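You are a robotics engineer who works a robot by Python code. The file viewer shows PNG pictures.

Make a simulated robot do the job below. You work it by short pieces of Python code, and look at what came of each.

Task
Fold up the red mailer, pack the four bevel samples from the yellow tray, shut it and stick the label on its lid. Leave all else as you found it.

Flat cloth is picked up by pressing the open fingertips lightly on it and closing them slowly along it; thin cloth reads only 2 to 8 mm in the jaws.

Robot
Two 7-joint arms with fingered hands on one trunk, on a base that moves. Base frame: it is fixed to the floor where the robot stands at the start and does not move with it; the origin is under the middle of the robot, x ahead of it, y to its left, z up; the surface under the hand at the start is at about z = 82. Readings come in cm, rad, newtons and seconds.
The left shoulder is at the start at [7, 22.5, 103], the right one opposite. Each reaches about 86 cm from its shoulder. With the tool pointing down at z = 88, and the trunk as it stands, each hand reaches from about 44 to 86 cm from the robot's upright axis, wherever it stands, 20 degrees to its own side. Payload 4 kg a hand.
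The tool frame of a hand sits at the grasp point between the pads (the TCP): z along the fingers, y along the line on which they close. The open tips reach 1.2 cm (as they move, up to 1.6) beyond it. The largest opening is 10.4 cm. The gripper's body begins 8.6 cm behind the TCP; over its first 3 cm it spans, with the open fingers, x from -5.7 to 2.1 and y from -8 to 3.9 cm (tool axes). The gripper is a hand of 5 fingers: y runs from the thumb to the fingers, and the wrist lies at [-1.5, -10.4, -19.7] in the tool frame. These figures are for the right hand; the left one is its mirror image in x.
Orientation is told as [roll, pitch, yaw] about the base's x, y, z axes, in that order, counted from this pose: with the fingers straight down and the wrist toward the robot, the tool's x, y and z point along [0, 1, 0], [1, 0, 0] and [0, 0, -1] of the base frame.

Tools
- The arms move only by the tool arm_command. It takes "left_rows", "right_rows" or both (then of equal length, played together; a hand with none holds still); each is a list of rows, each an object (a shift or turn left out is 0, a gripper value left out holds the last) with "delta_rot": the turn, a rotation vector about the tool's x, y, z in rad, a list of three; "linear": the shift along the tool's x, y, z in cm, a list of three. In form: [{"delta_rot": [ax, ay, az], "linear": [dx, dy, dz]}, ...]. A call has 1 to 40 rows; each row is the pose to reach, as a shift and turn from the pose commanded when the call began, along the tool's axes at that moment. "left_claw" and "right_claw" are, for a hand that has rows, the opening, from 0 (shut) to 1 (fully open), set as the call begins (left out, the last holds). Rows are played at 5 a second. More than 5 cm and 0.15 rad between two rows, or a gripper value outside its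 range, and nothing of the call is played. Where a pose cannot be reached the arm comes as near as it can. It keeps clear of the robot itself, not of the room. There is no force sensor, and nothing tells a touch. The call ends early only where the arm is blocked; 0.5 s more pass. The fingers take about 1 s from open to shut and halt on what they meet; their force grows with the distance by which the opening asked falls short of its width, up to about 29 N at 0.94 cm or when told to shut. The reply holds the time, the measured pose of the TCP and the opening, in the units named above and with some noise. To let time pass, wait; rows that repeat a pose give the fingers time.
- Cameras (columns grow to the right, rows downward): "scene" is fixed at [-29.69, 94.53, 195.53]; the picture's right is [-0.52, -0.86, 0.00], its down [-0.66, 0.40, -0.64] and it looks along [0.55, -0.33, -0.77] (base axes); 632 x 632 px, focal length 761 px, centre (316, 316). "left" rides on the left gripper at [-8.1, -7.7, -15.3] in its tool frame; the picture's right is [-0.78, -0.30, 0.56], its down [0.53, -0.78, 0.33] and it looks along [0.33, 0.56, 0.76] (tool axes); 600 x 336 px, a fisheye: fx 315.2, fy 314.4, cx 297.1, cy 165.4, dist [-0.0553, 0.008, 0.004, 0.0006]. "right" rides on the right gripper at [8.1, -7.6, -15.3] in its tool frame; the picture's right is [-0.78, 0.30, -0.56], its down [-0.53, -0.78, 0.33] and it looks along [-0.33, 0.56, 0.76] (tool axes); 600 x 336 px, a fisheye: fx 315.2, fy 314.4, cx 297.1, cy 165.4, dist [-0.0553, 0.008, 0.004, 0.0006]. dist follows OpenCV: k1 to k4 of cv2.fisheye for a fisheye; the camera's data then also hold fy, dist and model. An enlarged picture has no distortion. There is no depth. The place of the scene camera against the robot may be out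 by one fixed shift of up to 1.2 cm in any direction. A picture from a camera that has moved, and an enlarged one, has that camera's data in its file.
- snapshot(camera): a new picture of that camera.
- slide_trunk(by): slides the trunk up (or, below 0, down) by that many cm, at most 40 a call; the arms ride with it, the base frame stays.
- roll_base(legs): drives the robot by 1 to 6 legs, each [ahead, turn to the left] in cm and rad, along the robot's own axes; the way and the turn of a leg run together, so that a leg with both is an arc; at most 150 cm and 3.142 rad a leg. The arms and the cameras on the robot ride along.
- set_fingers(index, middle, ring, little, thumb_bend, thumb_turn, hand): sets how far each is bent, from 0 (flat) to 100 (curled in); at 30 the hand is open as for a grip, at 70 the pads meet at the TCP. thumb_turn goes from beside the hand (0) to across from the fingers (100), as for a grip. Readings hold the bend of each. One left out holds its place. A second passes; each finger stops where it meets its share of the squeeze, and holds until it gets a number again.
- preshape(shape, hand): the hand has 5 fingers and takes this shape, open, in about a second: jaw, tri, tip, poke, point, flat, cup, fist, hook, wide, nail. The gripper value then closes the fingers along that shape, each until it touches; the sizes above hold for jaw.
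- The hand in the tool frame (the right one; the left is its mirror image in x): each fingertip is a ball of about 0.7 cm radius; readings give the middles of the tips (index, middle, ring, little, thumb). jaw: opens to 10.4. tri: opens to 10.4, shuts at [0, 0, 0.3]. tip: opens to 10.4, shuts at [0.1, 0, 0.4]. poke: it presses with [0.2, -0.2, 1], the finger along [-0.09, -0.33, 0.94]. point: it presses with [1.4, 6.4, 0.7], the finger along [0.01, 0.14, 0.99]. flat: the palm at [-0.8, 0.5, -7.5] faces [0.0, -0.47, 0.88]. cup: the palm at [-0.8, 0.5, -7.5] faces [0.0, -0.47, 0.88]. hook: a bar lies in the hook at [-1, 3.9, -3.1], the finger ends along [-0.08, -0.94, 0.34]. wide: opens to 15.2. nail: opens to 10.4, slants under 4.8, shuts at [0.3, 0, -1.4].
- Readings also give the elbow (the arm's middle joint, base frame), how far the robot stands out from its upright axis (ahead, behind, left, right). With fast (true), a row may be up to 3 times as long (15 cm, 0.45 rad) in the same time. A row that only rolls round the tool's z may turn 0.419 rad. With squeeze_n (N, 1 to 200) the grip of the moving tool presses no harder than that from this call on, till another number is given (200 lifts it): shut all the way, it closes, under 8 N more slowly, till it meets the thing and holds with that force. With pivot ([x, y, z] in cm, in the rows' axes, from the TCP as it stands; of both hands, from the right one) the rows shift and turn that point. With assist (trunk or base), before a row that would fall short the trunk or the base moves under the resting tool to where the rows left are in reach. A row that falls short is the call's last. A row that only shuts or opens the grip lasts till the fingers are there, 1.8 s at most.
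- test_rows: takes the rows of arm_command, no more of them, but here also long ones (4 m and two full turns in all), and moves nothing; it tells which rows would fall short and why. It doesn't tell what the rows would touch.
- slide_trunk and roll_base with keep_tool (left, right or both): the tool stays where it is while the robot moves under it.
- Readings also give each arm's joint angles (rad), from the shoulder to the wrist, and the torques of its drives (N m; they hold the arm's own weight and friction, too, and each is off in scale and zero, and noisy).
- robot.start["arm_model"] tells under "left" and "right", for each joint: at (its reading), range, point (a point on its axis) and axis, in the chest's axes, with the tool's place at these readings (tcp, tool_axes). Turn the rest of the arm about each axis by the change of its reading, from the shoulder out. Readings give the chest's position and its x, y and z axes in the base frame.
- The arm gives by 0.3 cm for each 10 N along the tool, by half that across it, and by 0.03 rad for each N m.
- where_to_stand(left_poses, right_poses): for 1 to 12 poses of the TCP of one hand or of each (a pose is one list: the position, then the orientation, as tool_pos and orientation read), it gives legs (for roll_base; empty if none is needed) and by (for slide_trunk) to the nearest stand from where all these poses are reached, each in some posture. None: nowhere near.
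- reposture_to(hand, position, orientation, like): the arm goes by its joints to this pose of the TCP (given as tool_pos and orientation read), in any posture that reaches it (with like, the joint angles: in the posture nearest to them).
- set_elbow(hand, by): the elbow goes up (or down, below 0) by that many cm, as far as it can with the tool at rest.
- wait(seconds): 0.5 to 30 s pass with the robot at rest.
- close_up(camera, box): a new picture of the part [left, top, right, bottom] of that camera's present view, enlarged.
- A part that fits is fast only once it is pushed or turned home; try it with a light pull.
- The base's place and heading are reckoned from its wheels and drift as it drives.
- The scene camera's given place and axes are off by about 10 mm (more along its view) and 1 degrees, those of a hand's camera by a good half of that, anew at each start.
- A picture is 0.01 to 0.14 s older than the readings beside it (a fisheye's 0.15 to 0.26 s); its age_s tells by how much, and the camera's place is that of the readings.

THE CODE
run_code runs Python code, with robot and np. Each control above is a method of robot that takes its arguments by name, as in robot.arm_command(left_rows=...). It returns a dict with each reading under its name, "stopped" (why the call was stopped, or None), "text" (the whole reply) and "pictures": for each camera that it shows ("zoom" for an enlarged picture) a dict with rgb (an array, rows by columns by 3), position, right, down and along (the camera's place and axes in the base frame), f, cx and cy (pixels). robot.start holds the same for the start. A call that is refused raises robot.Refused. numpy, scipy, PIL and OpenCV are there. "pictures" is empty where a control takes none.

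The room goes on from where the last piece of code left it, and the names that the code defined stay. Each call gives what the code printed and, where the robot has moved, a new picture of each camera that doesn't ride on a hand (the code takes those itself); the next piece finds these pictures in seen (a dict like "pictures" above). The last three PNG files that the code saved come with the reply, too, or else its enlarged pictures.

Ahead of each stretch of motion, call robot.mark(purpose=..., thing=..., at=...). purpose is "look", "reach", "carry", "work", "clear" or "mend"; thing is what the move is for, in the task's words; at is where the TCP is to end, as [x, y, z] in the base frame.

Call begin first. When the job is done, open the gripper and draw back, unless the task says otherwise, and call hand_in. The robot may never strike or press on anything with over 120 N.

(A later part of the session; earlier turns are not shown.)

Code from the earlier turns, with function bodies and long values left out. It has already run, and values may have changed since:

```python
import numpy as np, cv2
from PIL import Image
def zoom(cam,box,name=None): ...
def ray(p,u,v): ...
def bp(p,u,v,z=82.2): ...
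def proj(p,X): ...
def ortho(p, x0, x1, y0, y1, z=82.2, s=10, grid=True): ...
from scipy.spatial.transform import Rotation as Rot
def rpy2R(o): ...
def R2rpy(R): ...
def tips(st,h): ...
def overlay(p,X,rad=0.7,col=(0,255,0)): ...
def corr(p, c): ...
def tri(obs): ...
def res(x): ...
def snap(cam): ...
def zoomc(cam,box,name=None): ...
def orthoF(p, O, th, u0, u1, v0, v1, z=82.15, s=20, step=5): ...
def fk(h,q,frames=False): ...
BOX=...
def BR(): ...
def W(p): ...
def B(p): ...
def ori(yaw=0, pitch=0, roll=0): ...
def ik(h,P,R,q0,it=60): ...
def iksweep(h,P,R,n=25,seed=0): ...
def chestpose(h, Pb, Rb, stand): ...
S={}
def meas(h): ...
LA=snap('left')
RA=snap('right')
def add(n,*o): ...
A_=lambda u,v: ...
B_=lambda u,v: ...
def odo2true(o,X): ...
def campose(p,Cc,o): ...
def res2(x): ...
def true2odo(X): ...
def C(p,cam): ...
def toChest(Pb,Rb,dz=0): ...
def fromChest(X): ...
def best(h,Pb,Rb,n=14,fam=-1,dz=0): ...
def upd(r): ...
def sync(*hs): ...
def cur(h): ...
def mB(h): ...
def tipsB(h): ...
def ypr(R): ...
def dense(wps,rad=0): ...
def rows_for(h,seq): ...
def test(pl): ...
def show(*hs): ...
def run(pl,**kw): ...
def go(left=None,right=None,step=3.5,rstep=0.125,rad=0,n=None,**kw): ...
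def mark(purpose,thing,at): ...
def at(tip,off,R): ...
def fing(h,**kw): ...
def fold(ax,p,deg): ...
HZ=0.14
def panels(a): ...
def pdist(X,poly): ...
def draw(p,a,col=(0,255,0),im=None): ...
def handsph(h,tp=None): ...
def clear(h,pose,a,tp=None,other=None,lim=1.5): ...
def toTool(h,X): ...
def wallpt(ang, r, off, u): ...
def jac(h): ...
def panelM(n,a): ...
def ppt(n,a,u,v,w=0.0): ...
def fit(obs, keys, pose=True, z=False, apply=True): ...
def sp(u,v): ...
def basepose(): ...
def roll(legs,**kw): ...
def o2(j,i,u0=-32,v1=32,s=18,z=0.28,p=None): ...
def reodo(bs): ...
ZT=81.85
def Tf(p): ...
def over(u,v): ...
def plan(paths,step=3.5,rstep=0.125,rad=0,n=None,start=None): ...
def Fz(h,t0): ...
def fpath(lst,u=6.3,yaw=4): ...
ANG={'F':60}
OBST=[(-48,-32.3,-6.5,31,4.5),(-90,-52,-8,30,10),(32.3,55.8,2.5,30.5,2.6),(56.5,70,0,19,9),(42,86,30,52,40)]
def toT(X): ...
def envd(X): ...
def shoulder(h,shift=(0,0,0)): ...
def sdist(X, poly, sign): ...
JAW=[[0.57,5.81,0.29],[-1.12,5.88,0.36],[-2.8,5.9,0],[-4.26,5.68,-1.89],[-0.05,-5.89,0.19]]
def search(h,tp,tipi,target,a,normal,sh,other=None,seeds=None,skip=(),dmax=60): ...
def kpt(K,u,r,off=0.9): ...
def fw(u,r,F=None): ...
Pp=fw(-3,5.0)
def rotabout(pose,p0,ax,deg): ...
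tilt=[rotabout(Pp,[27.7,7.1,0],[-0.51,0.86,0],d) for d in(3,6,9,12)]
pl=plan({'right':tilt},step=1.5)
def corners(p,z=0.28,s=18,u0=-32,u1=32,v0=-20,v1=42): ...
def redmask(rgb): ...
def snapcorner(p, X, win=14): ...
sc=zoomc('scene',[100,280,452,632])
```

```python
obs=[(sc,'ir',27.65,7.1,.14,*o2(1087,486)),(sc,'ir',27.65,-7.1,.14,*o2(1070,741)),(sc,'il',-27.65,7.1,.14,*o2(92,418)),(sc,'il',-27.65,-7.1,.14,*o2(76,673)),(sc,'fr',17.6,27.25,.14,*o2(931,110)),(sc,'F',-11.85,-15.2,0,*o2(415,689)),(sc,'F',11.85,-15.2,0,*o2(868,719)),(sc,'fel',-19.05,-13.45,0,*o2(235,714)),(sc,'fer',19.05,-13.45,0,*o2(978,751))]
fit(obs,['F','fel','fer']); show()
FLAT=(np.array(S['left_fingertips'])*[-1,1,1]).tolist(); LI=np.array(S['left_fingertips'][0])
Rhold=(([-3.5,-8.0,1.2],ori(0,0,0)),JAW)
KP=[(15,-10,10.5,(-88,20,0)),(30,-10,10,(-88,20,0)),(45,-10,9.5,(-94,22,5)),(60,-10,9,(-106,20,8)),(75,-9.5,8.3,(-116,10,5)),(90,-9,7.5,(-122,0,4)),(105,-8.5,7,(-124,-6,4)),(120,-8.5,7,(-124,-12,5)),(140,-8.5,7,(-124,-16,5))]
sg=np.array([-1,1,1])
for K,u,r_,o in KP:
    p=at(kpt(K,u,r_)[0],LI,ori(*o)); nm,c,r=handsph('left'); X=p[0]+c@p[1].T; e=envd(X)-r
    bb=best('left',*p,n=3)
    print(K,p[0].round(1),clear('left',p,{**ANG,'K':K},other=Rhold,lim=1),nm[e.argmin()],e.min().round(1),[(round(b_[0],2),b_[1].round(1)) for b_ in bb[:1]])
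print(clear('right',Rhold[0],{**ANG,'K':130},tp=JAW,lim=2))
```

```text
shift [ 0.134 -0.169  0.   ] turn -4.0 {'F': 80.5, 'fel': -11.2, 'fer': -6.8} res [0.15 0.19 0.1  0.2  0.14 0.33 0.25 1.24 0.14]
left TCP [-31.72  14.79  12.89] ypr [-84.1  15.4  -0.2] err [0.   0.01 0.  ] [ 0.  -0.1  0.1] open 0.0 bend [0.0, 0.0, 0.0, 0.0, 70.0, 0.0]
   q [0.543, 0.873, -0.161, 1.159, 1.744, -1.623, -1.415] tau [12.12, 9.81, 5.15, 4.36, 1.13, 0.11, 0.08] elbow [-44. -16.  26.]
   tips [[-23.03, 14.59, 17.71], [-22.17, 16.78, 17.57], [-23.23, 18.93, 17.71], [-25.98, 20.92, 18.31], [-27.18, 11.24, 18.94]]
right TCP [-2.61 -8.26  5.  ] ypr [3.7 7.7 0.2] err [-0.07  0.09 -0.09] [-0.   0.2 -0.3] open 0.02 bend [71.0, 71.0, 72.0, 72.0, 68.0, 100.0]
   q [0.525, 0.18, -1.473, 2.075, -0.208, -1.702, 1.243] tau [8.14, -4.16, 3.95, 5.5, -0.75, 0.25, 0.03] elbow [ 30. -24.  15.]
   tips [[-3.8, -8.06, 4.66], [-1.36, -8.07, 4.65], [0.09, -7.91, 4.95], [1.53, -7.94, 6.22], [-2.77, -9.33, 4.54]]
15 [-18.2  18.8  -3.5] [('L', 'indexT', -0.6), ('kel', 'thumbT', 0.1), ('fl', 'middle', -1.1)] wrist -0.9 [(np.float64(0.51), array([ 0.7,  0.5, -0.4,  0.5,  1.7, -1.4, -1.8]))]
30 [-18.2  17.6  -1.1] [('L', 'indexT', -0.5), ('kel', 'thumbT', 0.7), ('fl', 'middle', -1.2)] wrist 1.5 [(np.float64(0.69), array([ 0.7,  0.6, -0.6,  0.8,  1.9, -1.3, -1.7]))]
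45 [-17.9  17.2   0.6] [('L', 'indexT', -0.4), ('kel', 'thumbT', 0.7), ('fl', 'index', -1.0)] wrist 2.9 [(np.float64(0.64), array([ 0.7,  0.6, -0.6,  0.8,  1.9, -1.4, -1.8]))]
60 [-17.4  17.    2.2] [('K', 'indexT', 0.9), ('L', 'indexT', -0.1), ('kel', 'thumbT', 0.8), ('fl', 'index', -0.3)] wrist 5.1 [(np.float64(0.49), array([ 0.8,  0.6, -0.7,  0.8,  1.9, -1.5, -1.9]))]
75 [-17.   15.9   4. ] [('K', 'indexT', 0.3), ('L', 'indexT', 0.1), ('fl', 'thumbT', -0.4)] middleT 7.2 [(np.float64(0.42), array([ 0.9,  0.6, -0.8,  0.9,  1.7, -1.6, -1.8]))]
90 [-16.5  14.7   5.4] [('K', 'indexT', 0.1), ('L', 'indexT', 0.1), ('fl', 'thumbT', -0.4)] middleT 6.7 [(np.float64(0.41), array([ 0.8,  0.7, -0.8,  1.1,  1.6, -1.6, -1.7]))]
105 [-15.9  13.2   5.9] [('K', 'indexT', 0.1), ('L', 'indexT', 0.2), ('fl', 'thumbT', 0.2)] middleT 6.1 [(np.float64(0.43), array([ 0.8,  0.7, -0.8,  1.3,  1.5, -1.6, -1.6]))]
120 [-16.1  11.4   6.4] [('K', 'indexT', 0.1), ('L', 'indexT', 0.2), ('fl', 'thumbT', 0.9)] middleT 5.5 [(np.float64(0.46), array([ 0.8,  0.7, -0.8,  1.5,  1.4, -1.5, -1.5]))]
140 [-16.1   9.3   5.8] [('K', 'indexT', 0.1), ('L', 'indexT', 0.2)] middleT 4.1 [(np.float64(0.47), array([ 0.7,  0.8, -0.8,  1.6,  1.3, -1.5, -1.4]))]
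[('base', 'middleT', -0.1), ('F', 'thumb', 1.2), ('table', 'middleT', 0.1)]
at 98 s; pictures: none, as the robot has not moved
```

```python
Pp=cur('right')
tilt=[rotabout(Pp,[27.7,7.1,0],[-0.51,0.86,0],d) for d in(3.5,7,10.5,14)]
Lpre=at([-22,17.5,8],LI,ori(-88,19,0))
nm,c,r=handsph('left'); X=Lpre[0]+c@Lpre[1].T; e=envd(X)-r; print(nm[e.argmin()],e.min())
pl=plan({'right':tilt,'left':[Lpre]},step=1.3); print(test(pl))
mark('work','tilt the red mailer to get under its lid',tilt[-1][0])
run(pl); show()
a=snap('left');b=snap('right')
Image.fromarray(np.vstack([a['rgb'],b['rgb']])).save('b.png')
sc=zoomc('scene',[80,270,442,632],'a.png')
```

```text
wrist 3.373614620798337
every row is in reach
left fingertips at the last pose, as now bent (base frame): [[35.8, 88.8, 89.9], [38.2, 88.8, 89.7], [39.8, 90.6, 89.9], [40.7, 93.8, 90.3], [31.2, 91.6, 90.7]]
right fingertips at the last pose, as now bent (base frame): [[21.7, 60.5, 94.9], [22.7, 58.4, 94.3], [23.4, 57.0, 94.4], [24.3, 55.5, 95.2], [21.0, 59.1, 94.7]]
left TCP [-30.49  18.43   2.6 ] ypr [-87.9  18.9  -0.1] err [-0.16  0.12 -0.05] [-0.1  0.1  0.1] open 0.0 bend [0.0, 0.0, 0.0, 0.0, 70.0, 0.0]
   q [0.813, 0.648, -0.297, 0.487, 1.609, -1.646, -1.89] tau [15.48, 6.46, 2.69, 4.59, 0.99, -0.31, 0.01] elbow [-37.  -9.  26.]
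   tips [[-22.15, 17.63, 7.94], [-21.13, 19.76, 7.88], [-22.06, 21.97, 7.97], [-24.7, 24.13, 8.41], [-26.58, 14.55, 8.88]]
right TCP [-0.68 -7.01 13.07] ypr [ 3.2  1.3 12.5] err [-0.06  0.19 -0.07] [-0.1  0.1 -0.1] open 0.02 bend [71.0, 71.0, 72.0, 72.0, 68.0, 100.0]
   q [0.567, 0.237, -1.176, 2.272, 0.138, -1.738, 1.189] tau [8.79, -2.24, 4.19, 4.36, -0.78, 0.51, 0.05] elbow [ 32. -23.  16.]
   tips [[-0.9, -6.74, 12.77], [0.15, -6.74, 12.53], [1.95, -6.86, 12.58], [3.62, -6.59, 13.36], [-0.58, -7.91, 12.79]]
at 101 s; pictures: scene, b.png, a.png
```

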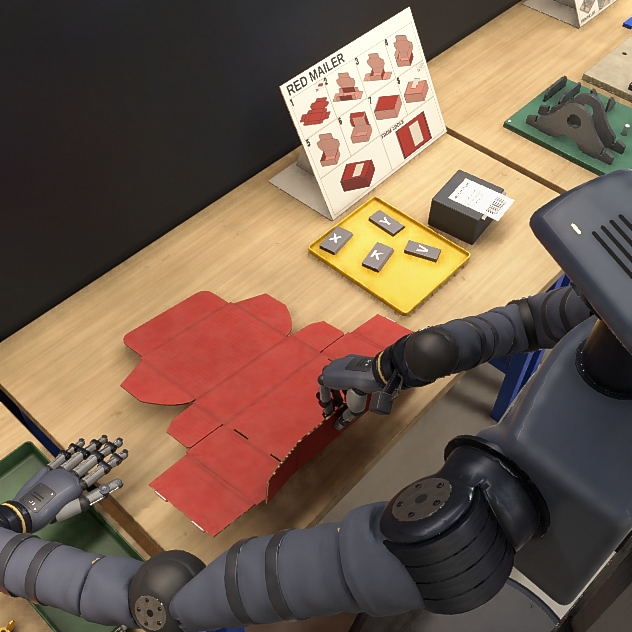

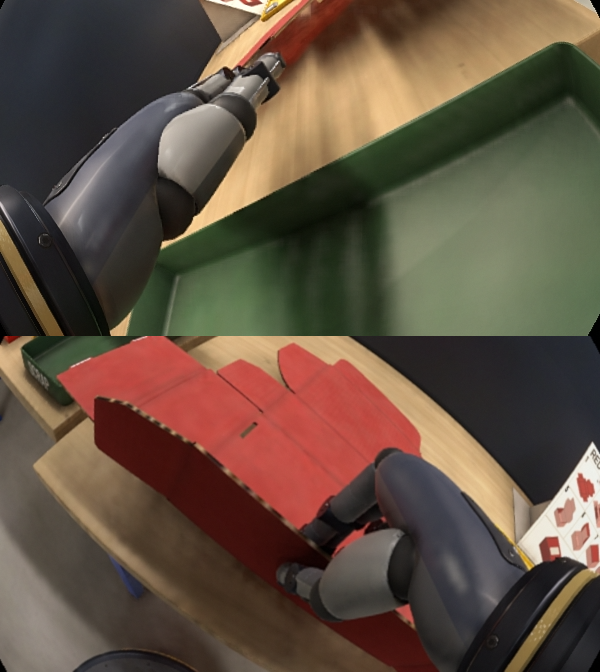

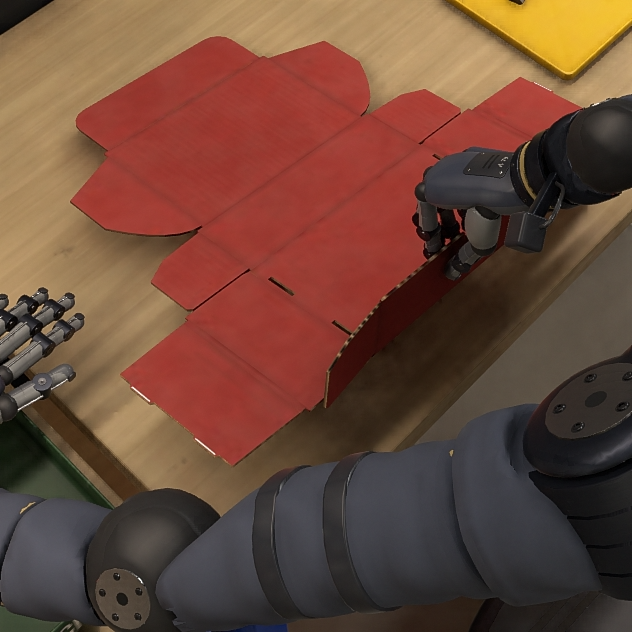

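```python
zb=zoomc('right',[150,0,430,160],'a.png')
zl=zoomc('left',[180,0,380,130],'b.png')
print(proj(zb,W([[-17.6,27.25,6],[-17.6,21.85,7],[-19,13.45,9],[-19,8.35,9]])))
```

```text
[[246.271 137.854]
 [217.882 153.327]
 [139.468 164.41 ]
 [ 87.981 203.875]]
at 101 s; pictures: a.png, b.png
```

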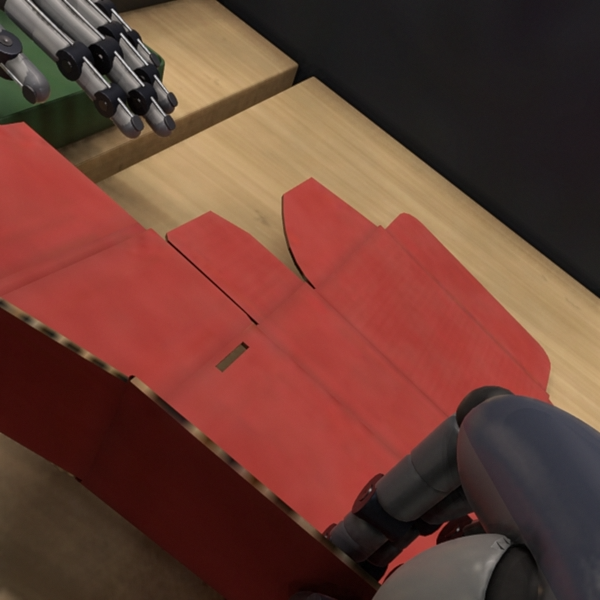

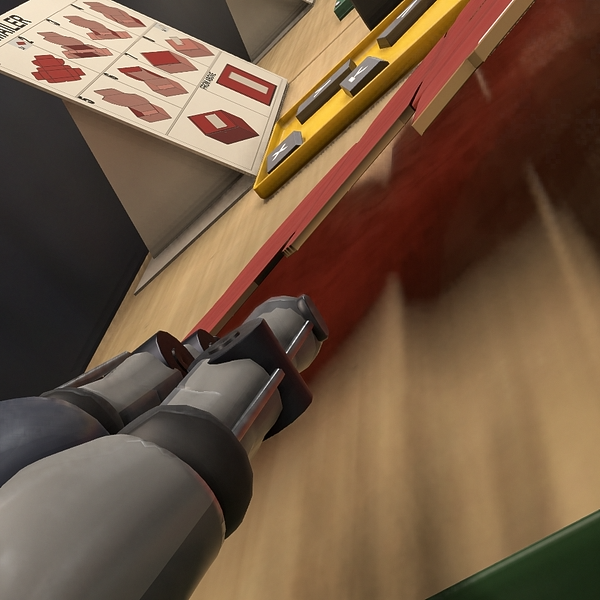

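```python
for n,o in {'flap far':[(sc,70,201),(zb,312,177)],'flap near':[(sc,104,231),(zb,282,195)],'ear far':[(sc,160,258),(zb,211,211)],'ear near':[(sc,151,281),(zb,166,234)],'notch':[(sc,200,229),(zb,315,289)],'base corner':[(sc,249,269),(zb,257,323)],'tuck L':[(sc,77,120),(zb,405,212)]}.items():
    X=tri(o); print(n,B(X).round(1),[(proj(p,X)[0]-[u,v]).round(0) for p,u,v in o])
# green tray height
print(B(tri([(LA,358,82),(RA,76,21)])))
```

```text
flap far [-12.2  29.4   5. ] [array([ 0., -0.]), array([-0.,  0.])]
flap near [-12.9  24.    5.6] [array([ 0., -0.]), array([-1.,  0.])]
ear far [-14.   15.1   8.7] [array([ 1., 11.]), array([15., -7.])]
ear near [-15.9  14.6   6.5] [array([ 4., 18.]), array([ 23., -12.])]
notch [-7.1 17.   5.3] [array([ 0., -1.]), array([-2.,  0.])]
base corner [-8.6  9.4  7.1] [array([0., 0.]), array([ 0., -0.])]
tuck L [-3.9 37.3  2.9] [array([-1.,  2.]), array([ 2., -0.])]
[-29.953  19.464  21.967]
at 101 s; pictures: none, as the robot has not moved
```

```python
z1=zoomc('scene',[0,420,212,632],'a.png')
Image.fromarray(cv2.resize(LA['rgb'][60:336,160:460],None,fx=3,fy=3,interpolation=cv2.INTER_CUBIC)).save('b.png')
Image.fromarray(cv2.resize(RA['rgb'][0:200,0:200],None,fx=4,fy=4,interpolation=cv2.INTER_CUBIC)).save('c.png')
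```

```text
at 101 s; pictures: a.png, b.png, c.png
```

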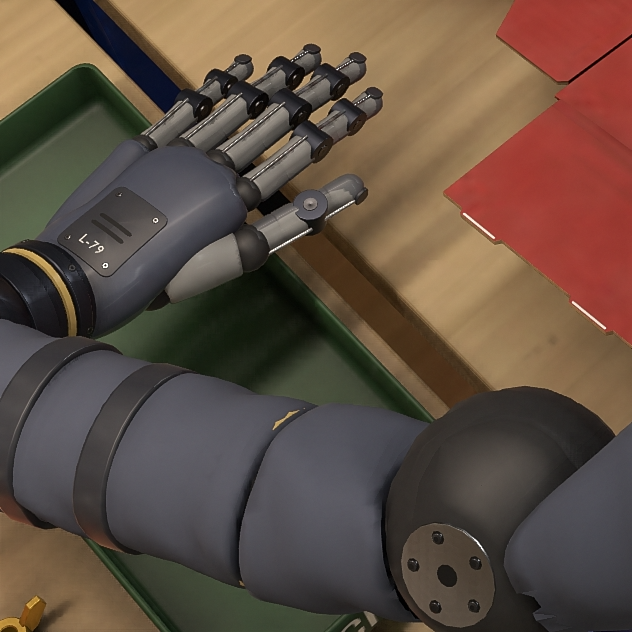

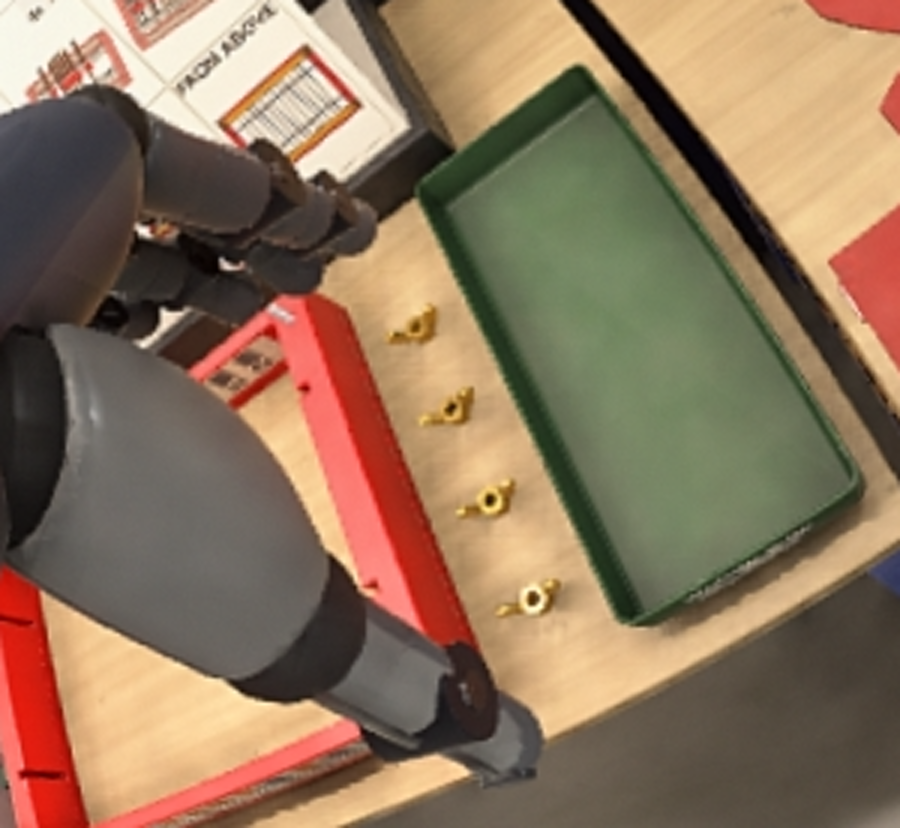

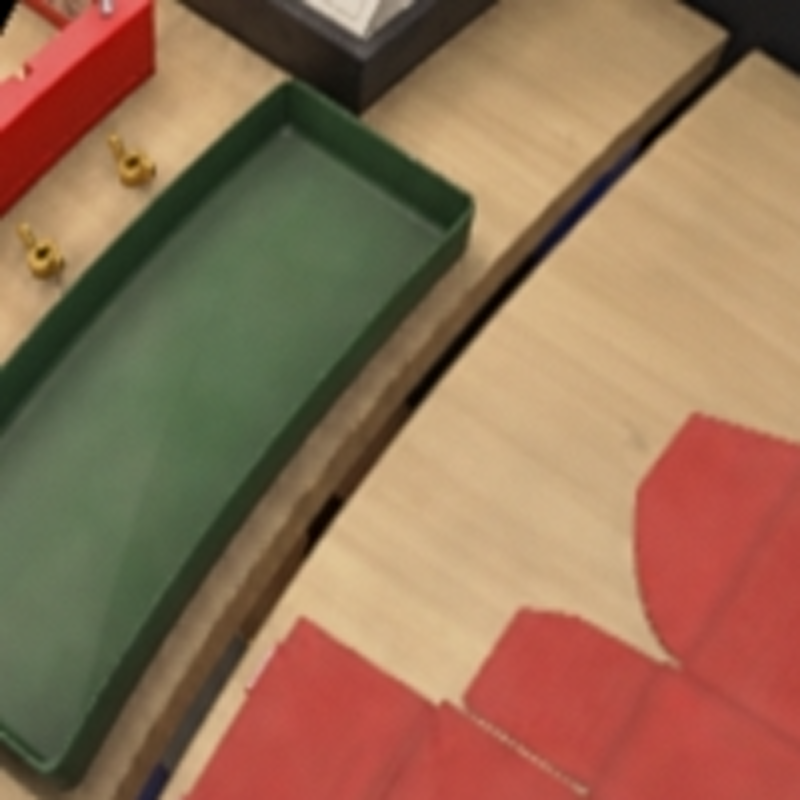

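```python
la=lambda j,i:(LA,160+j/3,60+i/3); ra=lambda j,i:(RA,j/4,i/4)
for n,o in {'tray far right':[la(582,66),ra(474,203)],'tray far left':[la(418,190),ra(290,82)],'tray near right':[la(862,487),ra(60,775)],'nut':[la(415,325),ra(134,168)],'frame pin':[la(281,313),ra(106,6)],'plinth':[la(452,150),ra(360,108)]}.items():
    print(n,toT(B(tri(o))).round(1))
```

```text
tray far right [-33.3  27.4   4.1]
tray far left [-47.8  27.7   3.6]
tray near right [-32.9  -5.8   2.7]
nut [-52.8  19.8   1.2]
frame pin [-59.5  23.3   6.7]
plinth [-44.7  30.7   1.3]
at 101 s; pictures: none, as the robot has not moved
```

```python
OBST[0]=(-48.3,-32.3,-6.5,28.3,4.0); OBST[1]=(-95,-57,-8,26,8); OBST.append((-90,-44,30,52,35))
Lw=[at([-17,18.3,4.0],LI,ori(-88,19,0)),at([-12,18.6,2.9],LI,ori(-88,19,0)),at([-7.8,18.7,2.6],LI,ori(-88,19,0))]
nm,c,r=handsph('left')
for p in Lw:
    X=p[0]+c@p[1].T; e=envd(X)-r; print(nm[e.argmin()],e.min().round(1))
pl=plan({'left':Lw},step=2.2,rad=1); t=test(pl); print(t)
if 'every row' in t:
    mark('reach','lid of the red mailer',Lw[-1][0]); run(pl)
    mark('work','set the red mailer down with its lid on the left fingers',Pp[0])
    go(right=tilt[-2::-1]+[(Pp[0]+[0,0,0.1],Pp[1])],step=1.4); show()
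    a=snap('left');b=snap('right')
    Image.fromarray(np.vstack([a['rgb'],b['rgb']])).save('b.png')
    sc=zoomc('scene',[80,270,442,632],'a.png')
```

```text
thumb 0.8
wrist 0.9
wrist 1.2
every row is in reach
left fingertips at the last pose, as now bent (base frame): [[42.8, 76.4, 84.5], [45.2, 76.3, 84.3], [46.7, 78.1, 84.5], [47.7, 81.4, 84.9], [38.2, 79.2, 85.3]]
left TCP [-16.34  19.66  -2.77] ypr [-87.9  18.8  -0.1] err [-0.21  0.15 -0.02] [-0.1  0.2  0.1] open 0.0 bend [0.0, 0.0, 0.0, 0.0, 70.0, 0.0]
   q [0.742, 0.426, -0.314, 0.59, 1.532, -1.421, -1.778] tau [16.57, 4.16, 3.25, 5.55, 1.32, -0.34, 0.1] elbow [-31.  -9.  22.]
   tips [[-7.99, 18.88, 2.56], [-6.91, 21.13, 2.51], [-7.9, 23.21, 2.58], [-10.55, 25.38, 3.02], [-12.42, 15.8, 3.51]]
right TCP [-2.61 -8.37  5.07] ypr [4.2 7.9 0.2] err [-0.06 -0.03 -0.12] [0.2 0.2 0.2] open 0.02 bend [70.0, 71.0, 72.0, 72.0, 68.0, 100.0]
   q [0.52, 0.182, -1.468, 2.084, -0.209, -1.702, 1.232] tau [8.65, -4.17, 4.07, 5.09, -0.62, 0.19, -0.13] elbow [ 29. -25.  15.]
   tips [[-3.06, -7.93, 4.79], [-1.43, -8.05, 4.7], [0.21, -8.19, 5.11], [1.53, -8.03, 6.29], [-2.5, -9.23, 4.75]]
at 105 s; pictures: scene, b.png, a.png
```

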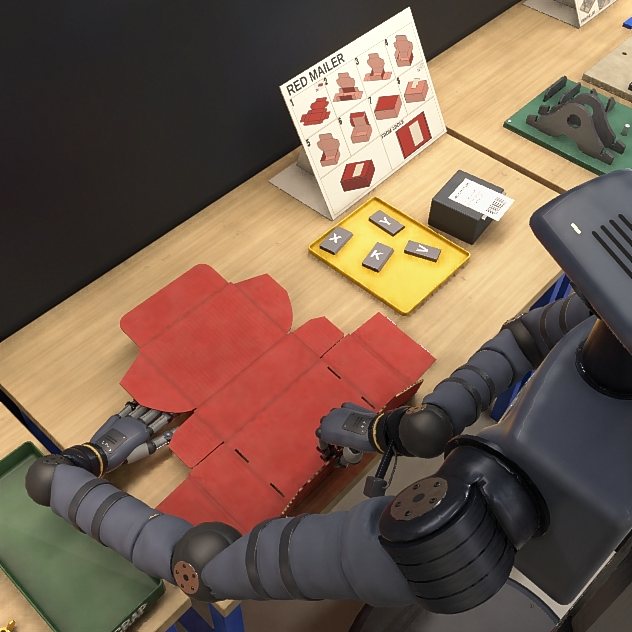

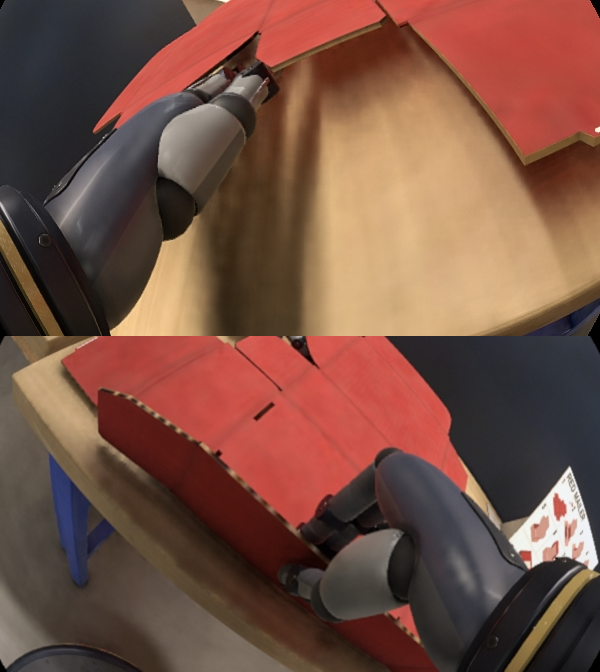

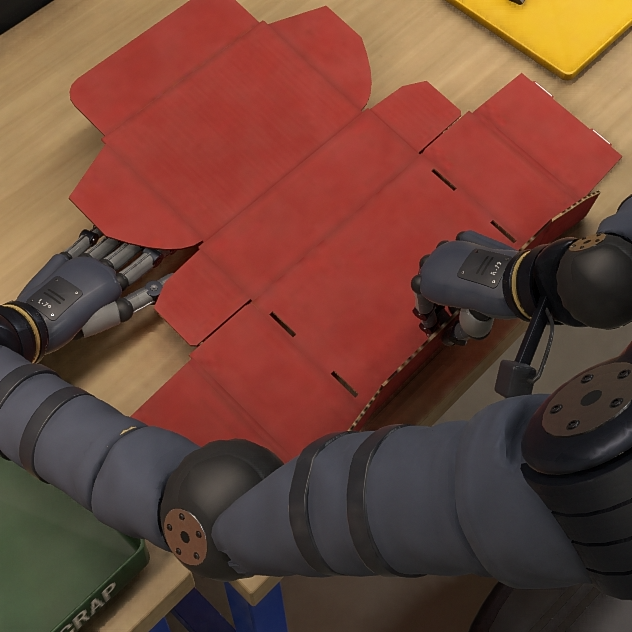

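```python
_panelM=panelM; _panels=panels
def tiltM(a): return fold([0,1,0],[0,0,0],a.get('rol',0))@fold([1,0,0],[0,-7.65,0],a.get('pit',0))
def panelM(n,a): return tiltM(a)@_panelM(n,a)
def panels(a):
    M=tiltM(a); return {n:p@M[:3,:3].T+M[:3,3] for n,p in _panels(a).items()}
zb=zoomc('right',[40,0,376,336]); Image.fromarray(zb['rgb']).save('b.png')
obs=[(sc,'ir',27.65,7.1,.14,523,73),(sc,'ir',27.65,-7.1,.14,621,157),(sc,'base',11.9,7.85,.14,421,152),(sc,'base',-11.9,7.85,.14,250,300),(sc,'base',-11.48,-5.6,.14,355,395),(sc,'base',11.48,-5.6,.14,514,241),(sc,'fr',17.6,27.25,.14,326,6),(sc,'fl',-17.6,27.25,.14,69,198),(sc,'K',11.85,15.2,.14,371,109),(sc,'fer',19.05,-13.45,0,599,192),(sc,'ol',-19.75,7.8,.14,191,356)]
fit(obs,['pit','K','L','fl','F'],apply=True)
Image.fromarray(np.hstack([draw(sc,ANG)[:600,:600],draw(zb,ANG)])).save('a.png')
show()
```

```text
shift [1.525 0.164 0.   ] turn -6.92 {'pit': 9.6, 'K': -0.7, 'L': 2.8, 'fl': 5.3, 'F': 86.4} res [0.11 0.21 0.12 0.11 0.11 0.08 0.11 0.08 0.24 0.05 0.21]
left TCP [-20.12  17.39  -2.77] ypr [-81.   18.8  -0.1] err [-0.22  0.13 -0.02] [-0.1  0.2  0.1] open 0.0 bend [0.0, 0.0, 0.0, 0.0, 70.0, 0.0]
   q [0.742, 0.426, -0.314, 0.59, 1.532, -1.421, -1.778] tau [16.57, 4.16, 3.25, 5.55, 1.32, -0.34, 0.1] elbow [-31. -13.  22.]
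   tips [[-11.73, 17.61, 2.56], [-10.94, 19.98, 2.51], [-12.17, 21.93, 2.58], [-15.05, 23.76, 3.02], [-15.75, 14.02, 3.51]]
right TCP [-3.1  -8.79  5.07] ypr [11.1  7.9  0.2] err [-0.06 -0.03 -0.12] [0.1 0.2 0.2] open 0.02 bend [70.0, 71.0, 72.0, 72.0, 68.0, 100.0]
   q [0.52, 0.182, -1.468, 2.084, -0.209, -1.702, 1.232] tau [8.65, -4.17, 4.07, 5.09, -0.62, 0.19, -0.13] elbow [ 31. -21.  15.]
   tips [[-3.61, -8.4, 4.79], [-1.97, -8.33, 4.7], [-0.33, -8.27, 5.11], [0.96, -7.95, 6.29], [-2.9, -9.63, 4.75]]
at 105 s; pictures: b.png, a.png
```

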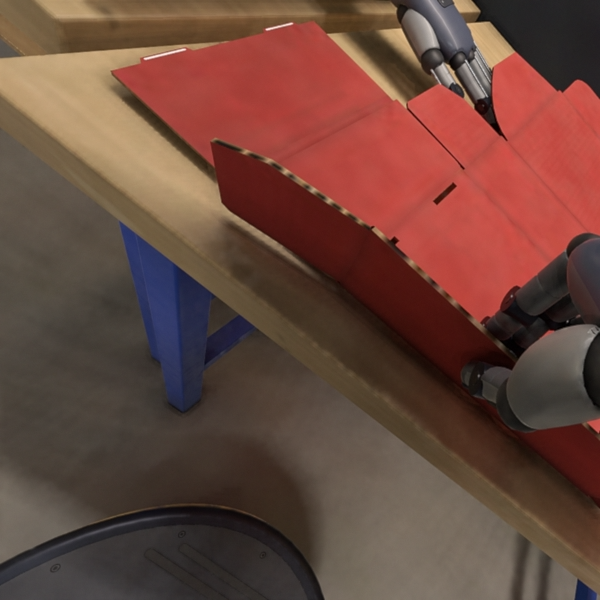

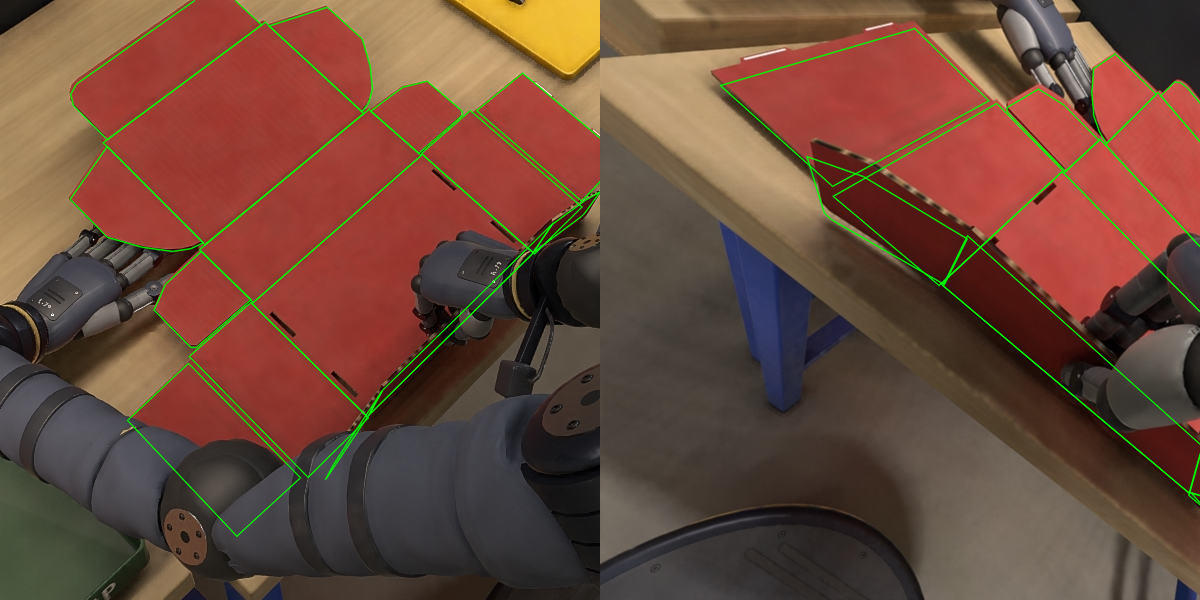

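```python
ANG={'F':81,'fel':-8,'fer':-8}
RI=np.array(JAW[0])
for pit,v in((0,-2.5),(4,-2.5),(4,-3.2),(8,-3.2)):
    p=at([-5.5,v,1.1],RI,ori(4,pit,0)); print(pit,v,p[0].round(1),clear('right',p,{**ANG,'K':135},tp=JAW,lim=2))
Rp=at([-5.5,-2.7,1.1],RI,ori(4,4,0))
mark('work','hold the base of the red mailer down',Rp[0])
go(right=[cur('right')],n=1,right_claw=1.0,squeeze_n=200); print(S['right_opening'])
```

```text
0 -2.5 [-4.5 -8.3  1.4] [('base', 'middleT', 0.0), ('F', 'palm', 1.5), ('L', 'palm', 0.5), ('T', 'wrist', -0.5), ('table', 'middleT', 0.3)]
4 -2.5 [-4.5 -8.3  1. ] [('base', 'middleT', 0.1), ('F', 'palm', 0.9), ('L', 'palm', 1.1), ('T', 'wrist', 1.0), ('table', 'middleT', 0.3)]
4 -3.2 [-4.5 -9.   1. ] [('base', 'middleT', 0.1), ('F', 'palm', 0.7), ('L', 'palm', 1.6), ('T', 'wrist', 1.6), ('table', 'middleT', 0.3)]
8 -3.2 [-4.5 -8.9  0.6] [('base', 'middleT', 0.1), ('F', 'palm', 0.2), ('table', 'middleT', 0.3)]
9.58
at 111 s; pictures: scene
```

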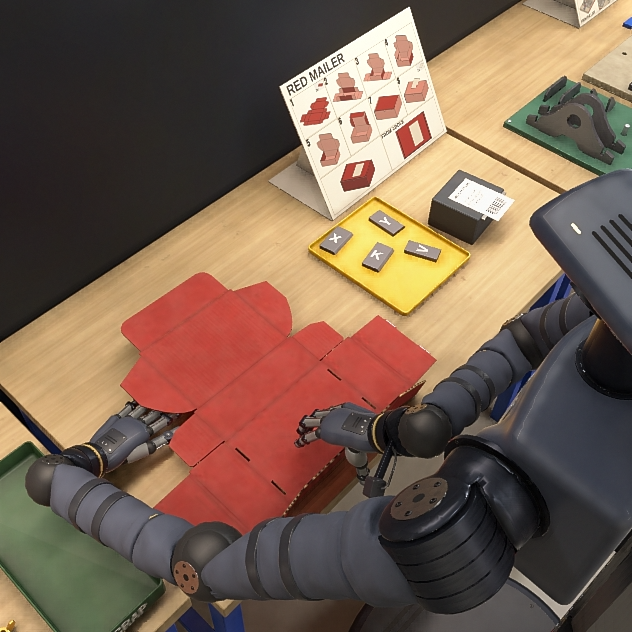

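```python
Rp=at([-5.5,-2.8,1.1],RI,ori(4,4,0))
go(right=[(Rp[0]+[0,0,1.8],Rp[1])],step=1.5); tauR=np.array(S['right_joint torques'])
go(right=[(Rp[0]+[0,0,-0.6],Rp[1])],n=3); show(); print('Fz',Fz('right',tauR))
sc=zoomc('scene',[80,230,442,592],'a.png'); zb=zoomc('right',[40,0,376,336]); Image.fromarray(zb['rgb']).save('b.png')
```

```text
left TCP [-19.99  17.31  -2.84] ypr [-80.9  18.7   0.2] err [-0.1   0.05 -0.09] [0.1 0.3 0.2] open 0.0 bend [3.0, 1.0, 1.0, 0.0, 33.0, 0.0]
   q [0.74, 0.426, -0.314, 0.593, 1.531, -1.417, -1.777] tau [17.45, 3.57, 3.4, 6.68, 1.92, -0.65, 0.2] elbow [-31. -13.  22.]
   tips [[-11.77, 17.46, 1.96], [-11.19, 19.8, 1.83], [-12.19, 21.81, 2.3], [-14.93, 23.66, 2.97], [-15.48, 13.92, 3.44]]
right TCP [-4.62 -8.33  1.21] ypr [3.9 5.7 0.1] err [-0.09  0.23  0.83] [ 1.7  0.2 -0.1] open 9.5 bend [31.0, 29.0, 30.0, 30.0, 34.0, 97.0]
   q [0.466, 0.103, -1.468, 1.906, -0.253, -1.691, 1.33] tau [5.11, -2.04, 1.86, 1.41, 0.72, 0.2, 0.01] elbow [ 28. -23.  14.]
   tips [[-5.64, -2.53, 1.6], [-3.82, -2.3, 1.4], [-2.23, -2.25, 1.8], [-0.68, -2.61, 3.65], [-4.18, -14.28, 0.5]]
Fz 9.7
at 116 s; pictures: scene, a.png, b.png
```

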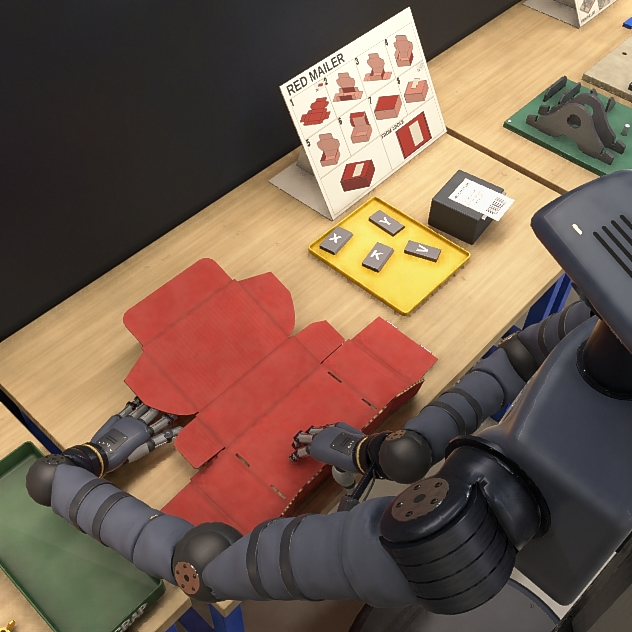

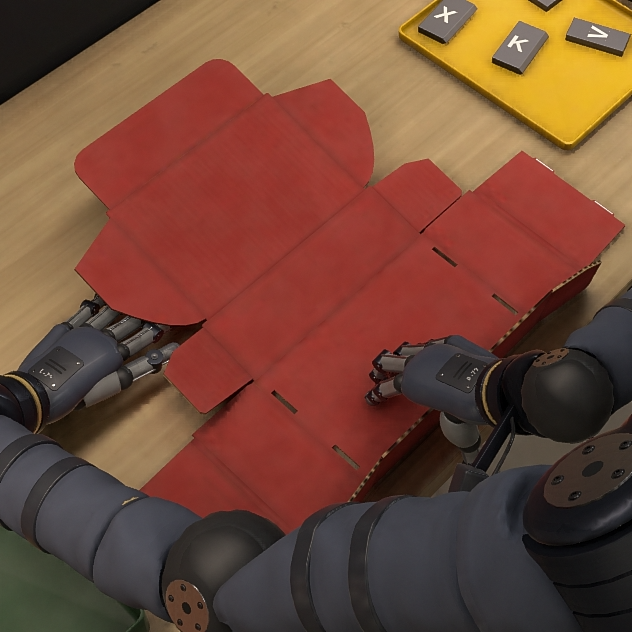

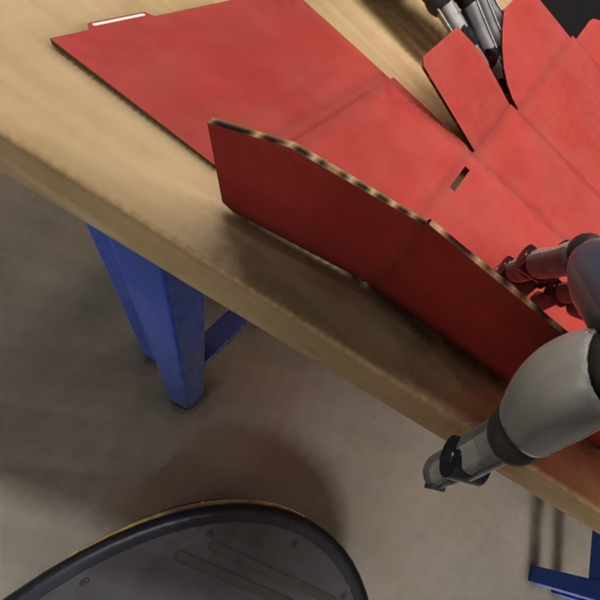

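```python
obs=[(sc,'ir',27.65,7.1,.14,523,151),(sc,'ir',27.65,-7.1,.14,624,227),(sc,'base',11.9,7.85,.14,420,232),(sc,'base',-11.9,7.85,.14,253,379),(sc,'base',-11.48,-5.6,.14,357,467),(sc,'base',11.48,-5.6,.14,515,312),(sc,'fr',17.6,27.25,.14,330,79),(sc,'fl',-17.6,27.25,.14,75,269),(sc,'K',11.85,15.2,.14,371,186),(sc,'ol',-19.75,7.8,.14,193,435),(zb,'il',-27.65,-7.1,.14,50,38),(zb,'base',-11.9,7.85,.14,472,152)]
ANG.update(K=20)
fit(obs,['pit','rol','K','L','fl'])
KP=[(32,-10.5,10,(-85,20,0)),(45,-10.3,9.6,(-90,22,4)),(60,-10,9.1,(-101,20,8)),(75,-9.5,8.4,(-112,11,5)),(90,-9,7.6,(-119,2,4))]
Lw=[at(kpt(K,u,r_,0.7)[0],LI,ori(*o)) for K,u,r_,o in KP]
pl=plan({'left':Lw},step=1.0,rstep=0.07); t=test(pl); print(len(pl['left']),t)
```

```text
shift [ 0.149 -0.15   0.   ] turn -0.06 {'pit': 2.1, 'rol': 0.1, 'K': 11.4, 'L': 3.1, 'fl': 8.7} res [0.21 0.06 0.08 0.02 0.04 0.12 0.06 0.02 0.05 0.2  0.26 0.07]
16 every row is in reach
left fingertips at the last pose, as now bent (base frame): [[34.8, 71.3, 89.2], [36.7, 69.8, 89.1], [39.0, 70.1, 89.9], [41.5, 71.7, 91.2], [32.6, 75.6, 91.6]]
at 118 s; pictures: scene
```

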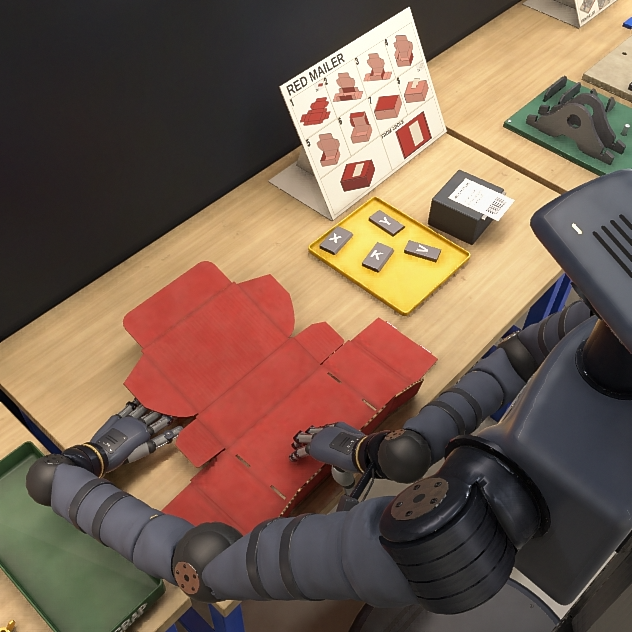

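```python
mark('work','fold the back wall of the red mailer',Lw[-1][0])
c=cur('right')
go(right=[(c[0]+[0,0,-0.4],c[1])],n=1)
go(left=Lw[:3],step=1.0,rstep=0.07); show()
sc=zoomc('scene',[80,200,442,562]); zb=zoomc('right',[140,0,476,336])
Image.fromarray(sc['rgb']).save('a.png'); Image.fromarray(np.vstack([snap('left')['rgb'],snap('right')['rgb']])).save('b.png')
```

```text
left TCP [-17.74  16.46   2.5 ] ypr [-100.6   19.9    8. ] err [-0.04  0.27  0.12] [0.1 0.1 0.4] open 9.61 bend [1.0, 0.0, 1.0, 0.0, 32.0, 0.0]
   q [0.803, 0.438, -0.403, 0.688, 1.578, -1.621, -1.937] tau [15.85, 1.83, 2.77, 5.37, 1.51, -0.93, 0.02] elbow [-31. -11.  23.]
   tips [[-9.99, 12.98, 7.8], [-8.67, 15.15, 7.74], [-9.12, 17.47, 8.51], [-11.1, 19.91, 9.12], [-15.06, 10.92, 8.19]]
right TCP [-4.65 -8.19  0.83] ypr [ 3.7  6.5 -0.1] err [0.01 0.23 0.85] [ 2.5  0.1 -0.3] open 9.54 bend [31.0, 30.0, 30.0, 30.0, 34.0, 97.0]
   q [0.461, 0.105, -1.475, 1.897, -0.274, -1.682, 1.339] tau [1.66, -2.09, -0.31, 1.54, 2.18, 0.27, -0.02] elbow [ 28. -22.  13.]
   tips [[-5.65, -2.39, 1.3], [-3.89, -2.26, 1.1], [-2.25, -2.12, 1.51], [-0.7, -2.51, 3.36], [-4.23, -14.12, 0.03]]
at 123 s; pictures: scene, a.png, b.png
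```

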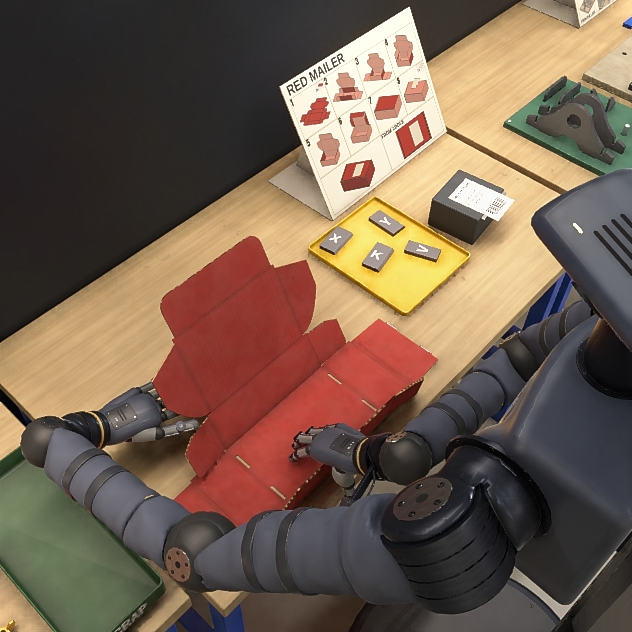

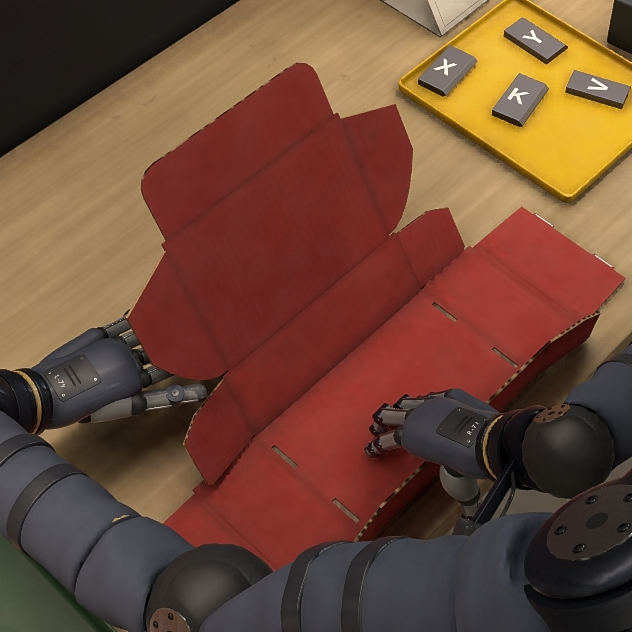

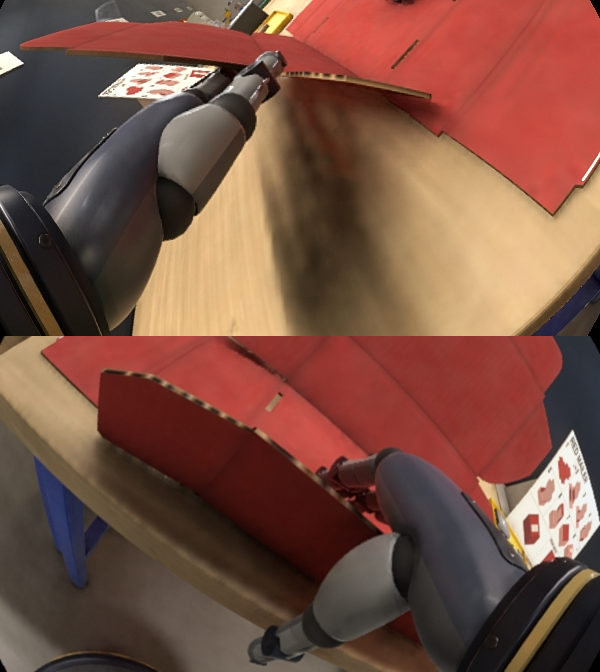

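```python
ANG.update(K=58,pit=0,rol=0)
obs=[(sc,'ir',27.65,7.1,.14,522,207),(sc,'ir',27.65,-7.1,.14,624,280),(sc,'base',-11.48,-5.6,.14,357,521),(sc,'base',11.48,-5.6,.14,516,365),(sc,'fr',17.6,27.25,.14,396,105),(sc,'L',11.1,30.2,.14,337,114),(sc,'L',-11.1,30.2,.14,163,242),(sc,'K',11.85,15.2,.14,396,233),(sc,'K',-11.85,15.2,.14,225,374),(sc,'ol',-19.75,7.8,.14,194,490),(sc,'ker',19.05,13.45,.14,447,208)]
fit(obs,['K','L'])
LT=np.array(S['left_fingertips'][4])
KP=[(68,-9.8,8.6,(-110,15,3)),(78,-9.5,8.0,(-119,9,0)),(90,-9,7.4,(-126,2,-2)),(105,-8.5,6.9,(-129,-5,0)),(120,-8.5,6.8,(-129,-11,3)),(135,-8.5,6.8,(-129,-15,5))]
Lw=[at(kpt(K,u,r_,0.75)[0],LI,ori(*o)) for K,u,r_,o in KP]
for (K,u,r_,o),p in zip(KP,Lw):
    t=p[0]+p[1]@LT; a_=np.radians(K); d=t-[0,7.65,HZ]
    print(K,'thumb u,r,off',round(t[0],1),round(d[1]*np.cos(a_)+d[2]*np.sin(a_),1),round(d[1]*np.sin(a_)-d[2]*np.cos(a_),1),clear('left',p,{**ANG,'K':K},other=(mB('right'),None),lim=1))
print(test(plan({'left':Lw},step=1.0,rstep=0.07)))
print(clear('right',mB('right'),{**ANG,'K':135},lim=2))
```

```text
shift [ 0.021 -0.068  0.   ] turn -0.08 {'K': 58.8, 'L': 3.3} res [0.08 0.16 0.13 0.09 0.21 0.18 0.3  0.06 0.32 0.17 0.21]
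68 thumb u,r,off -15.1 9.1 -0.9 [('K', 'indexT', 0.4), ('L', 'indexT', -0.2), ('fl', 'indexT', -0.0)]
78 thumb u,r,off -14.7 9.5 -0.1 [('K', 'indexT', -0.1), ('L', 'indexT', -0.2), ('fl', 'thumbT', -0.2)]
90 thumb u,r,off -14.0 9.7 0.8 [('K', 'indexT', -0.2), ('L', 'indexT', -0.2), ('fl', 'thumbT', 0.5)]
105 thumb u,r,off -13.3 9.5 1.5 [('K', 'indexT', -0.2), ('L', 'indexT', 0.1)]
120 thumb u,r,off -13.2 9.5 2.0 [('K', 'indexT', -0.2), ('L', 'indexT', 0.1)]
135 thumb u,r,off -13.1 9.3 2.5 [('K', 'indexT', -0.2), ('L', 'indexT', 0.1)]
every row is in reach
left fingertips at the last pose, as now bent (base frame): [[30.0, 69.0, 87.4], [32.0, 67.5, 86.6], [34.1, 67.3, 87.7], [36.7, 68.2, 89.6], [28.3, 73.3, 90.3]]
[('base', 'middleT', 0.1), ('F', 'palm', 0.7), ('L', 'palm', 0.8), ('T', 'wrist', 0.6), ('table', 'middleT', 0.4)]
at 125 s; pictures: scene
```

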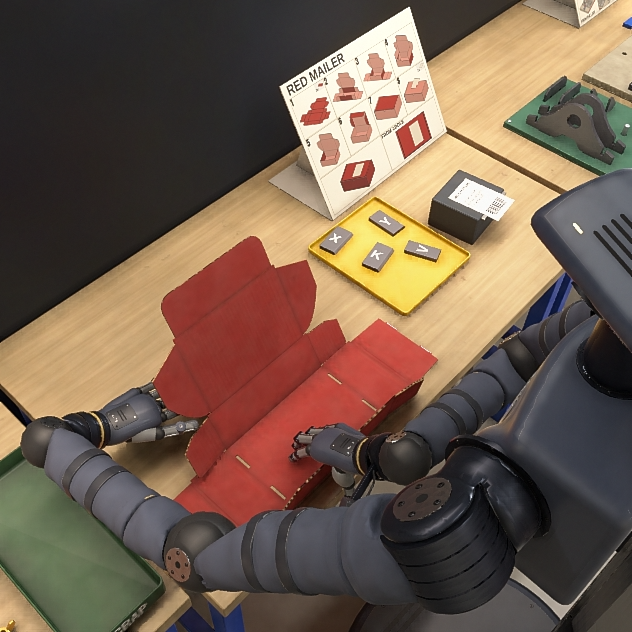

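```python
KP=[(68,-9.8,8.2,(-111,15,3)),(78,-9.5,7.3,(-120,9,0)),(90,-9,6.8,(-126,2,-2)),(105,-8.5,6.6,(-129,-5,0)),(120,-8.5,6.6,(-129,-11,3)),(136,-8.5,6.6,(-129,-15,5))]
Lw=[at(kpt(K,u,r_,0.75)[0],LI,ori(*o)) for K,u,r_,o in KP]
mark('work','overfold the back wall of the red mailer',Lw[-1][0])
go(left=Lw,step=1.1,rstep=0.08); show()
sc=zoomc('scene',[100,250,462,612]); 
Image.fromarray(np.hstack([sc['rgb'],draw(sc,{**ANG,'K':130,'L':0})])).save('a.png'); a=snap('left'); b=snap('right'); Image.fromarray(np.vstack([draw(a,{**ANG,'K':130,'L':0}),draw(b,{**ANG,'K':130,'L':0})])).save('b.png')
```

```text
left TCP [-15.26  10.31   5.58] ypr [-128.8  -14.8    5. ] err [ 0.24 -0.17  0.02] [-0.1 -0.1  0.2] open 9.61 bend [0.0, 0.0, 1.0, 0.0, 32.0, 0.0]
   q [0.731, 0.538, -0.672, 1.435, 1.218, -1.726, -1.66] tau [13.3, 2.68, 4.29, 4.32, 0.83, -0.43, -0.03] elbow [-34. -14.  23.]
   tips [[-8.38, 2.96, 5.65], [-6.2, 4.51, 4.73], [-5.34, 6.69, 5.75], [-5.51, 9.33, 7.56], [-12.84, 2.76, 8.33]]
right TCP [-4.74 -8.26  0.94] ypr [4.  6.6 0.1] err [-0.06  0.09  0.96] [ 2.6  0.3 -0.2] open 9.54 bend [31.0, 32.0, 30.0, 30.0, 34.0, 97.0]
   q [0.461, 0.103, -1.477, 1.901, -0.276, -1.684, 1.339] tau [2.84, -0.98, 0.32, 0.41, 1.84, 0.05, -0.06] elbow [ 28. -22.  13.]
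   tips [[-5.82, -2.42, 1.32], [-4.03, -2.56, 1.05], [-2.35, -2.18, 1.63], [-0.79, -2.57, 3.47], [-4.49, -14.12, 0.06]]
at 129 s; pictures: scene, a.png, b.png
```

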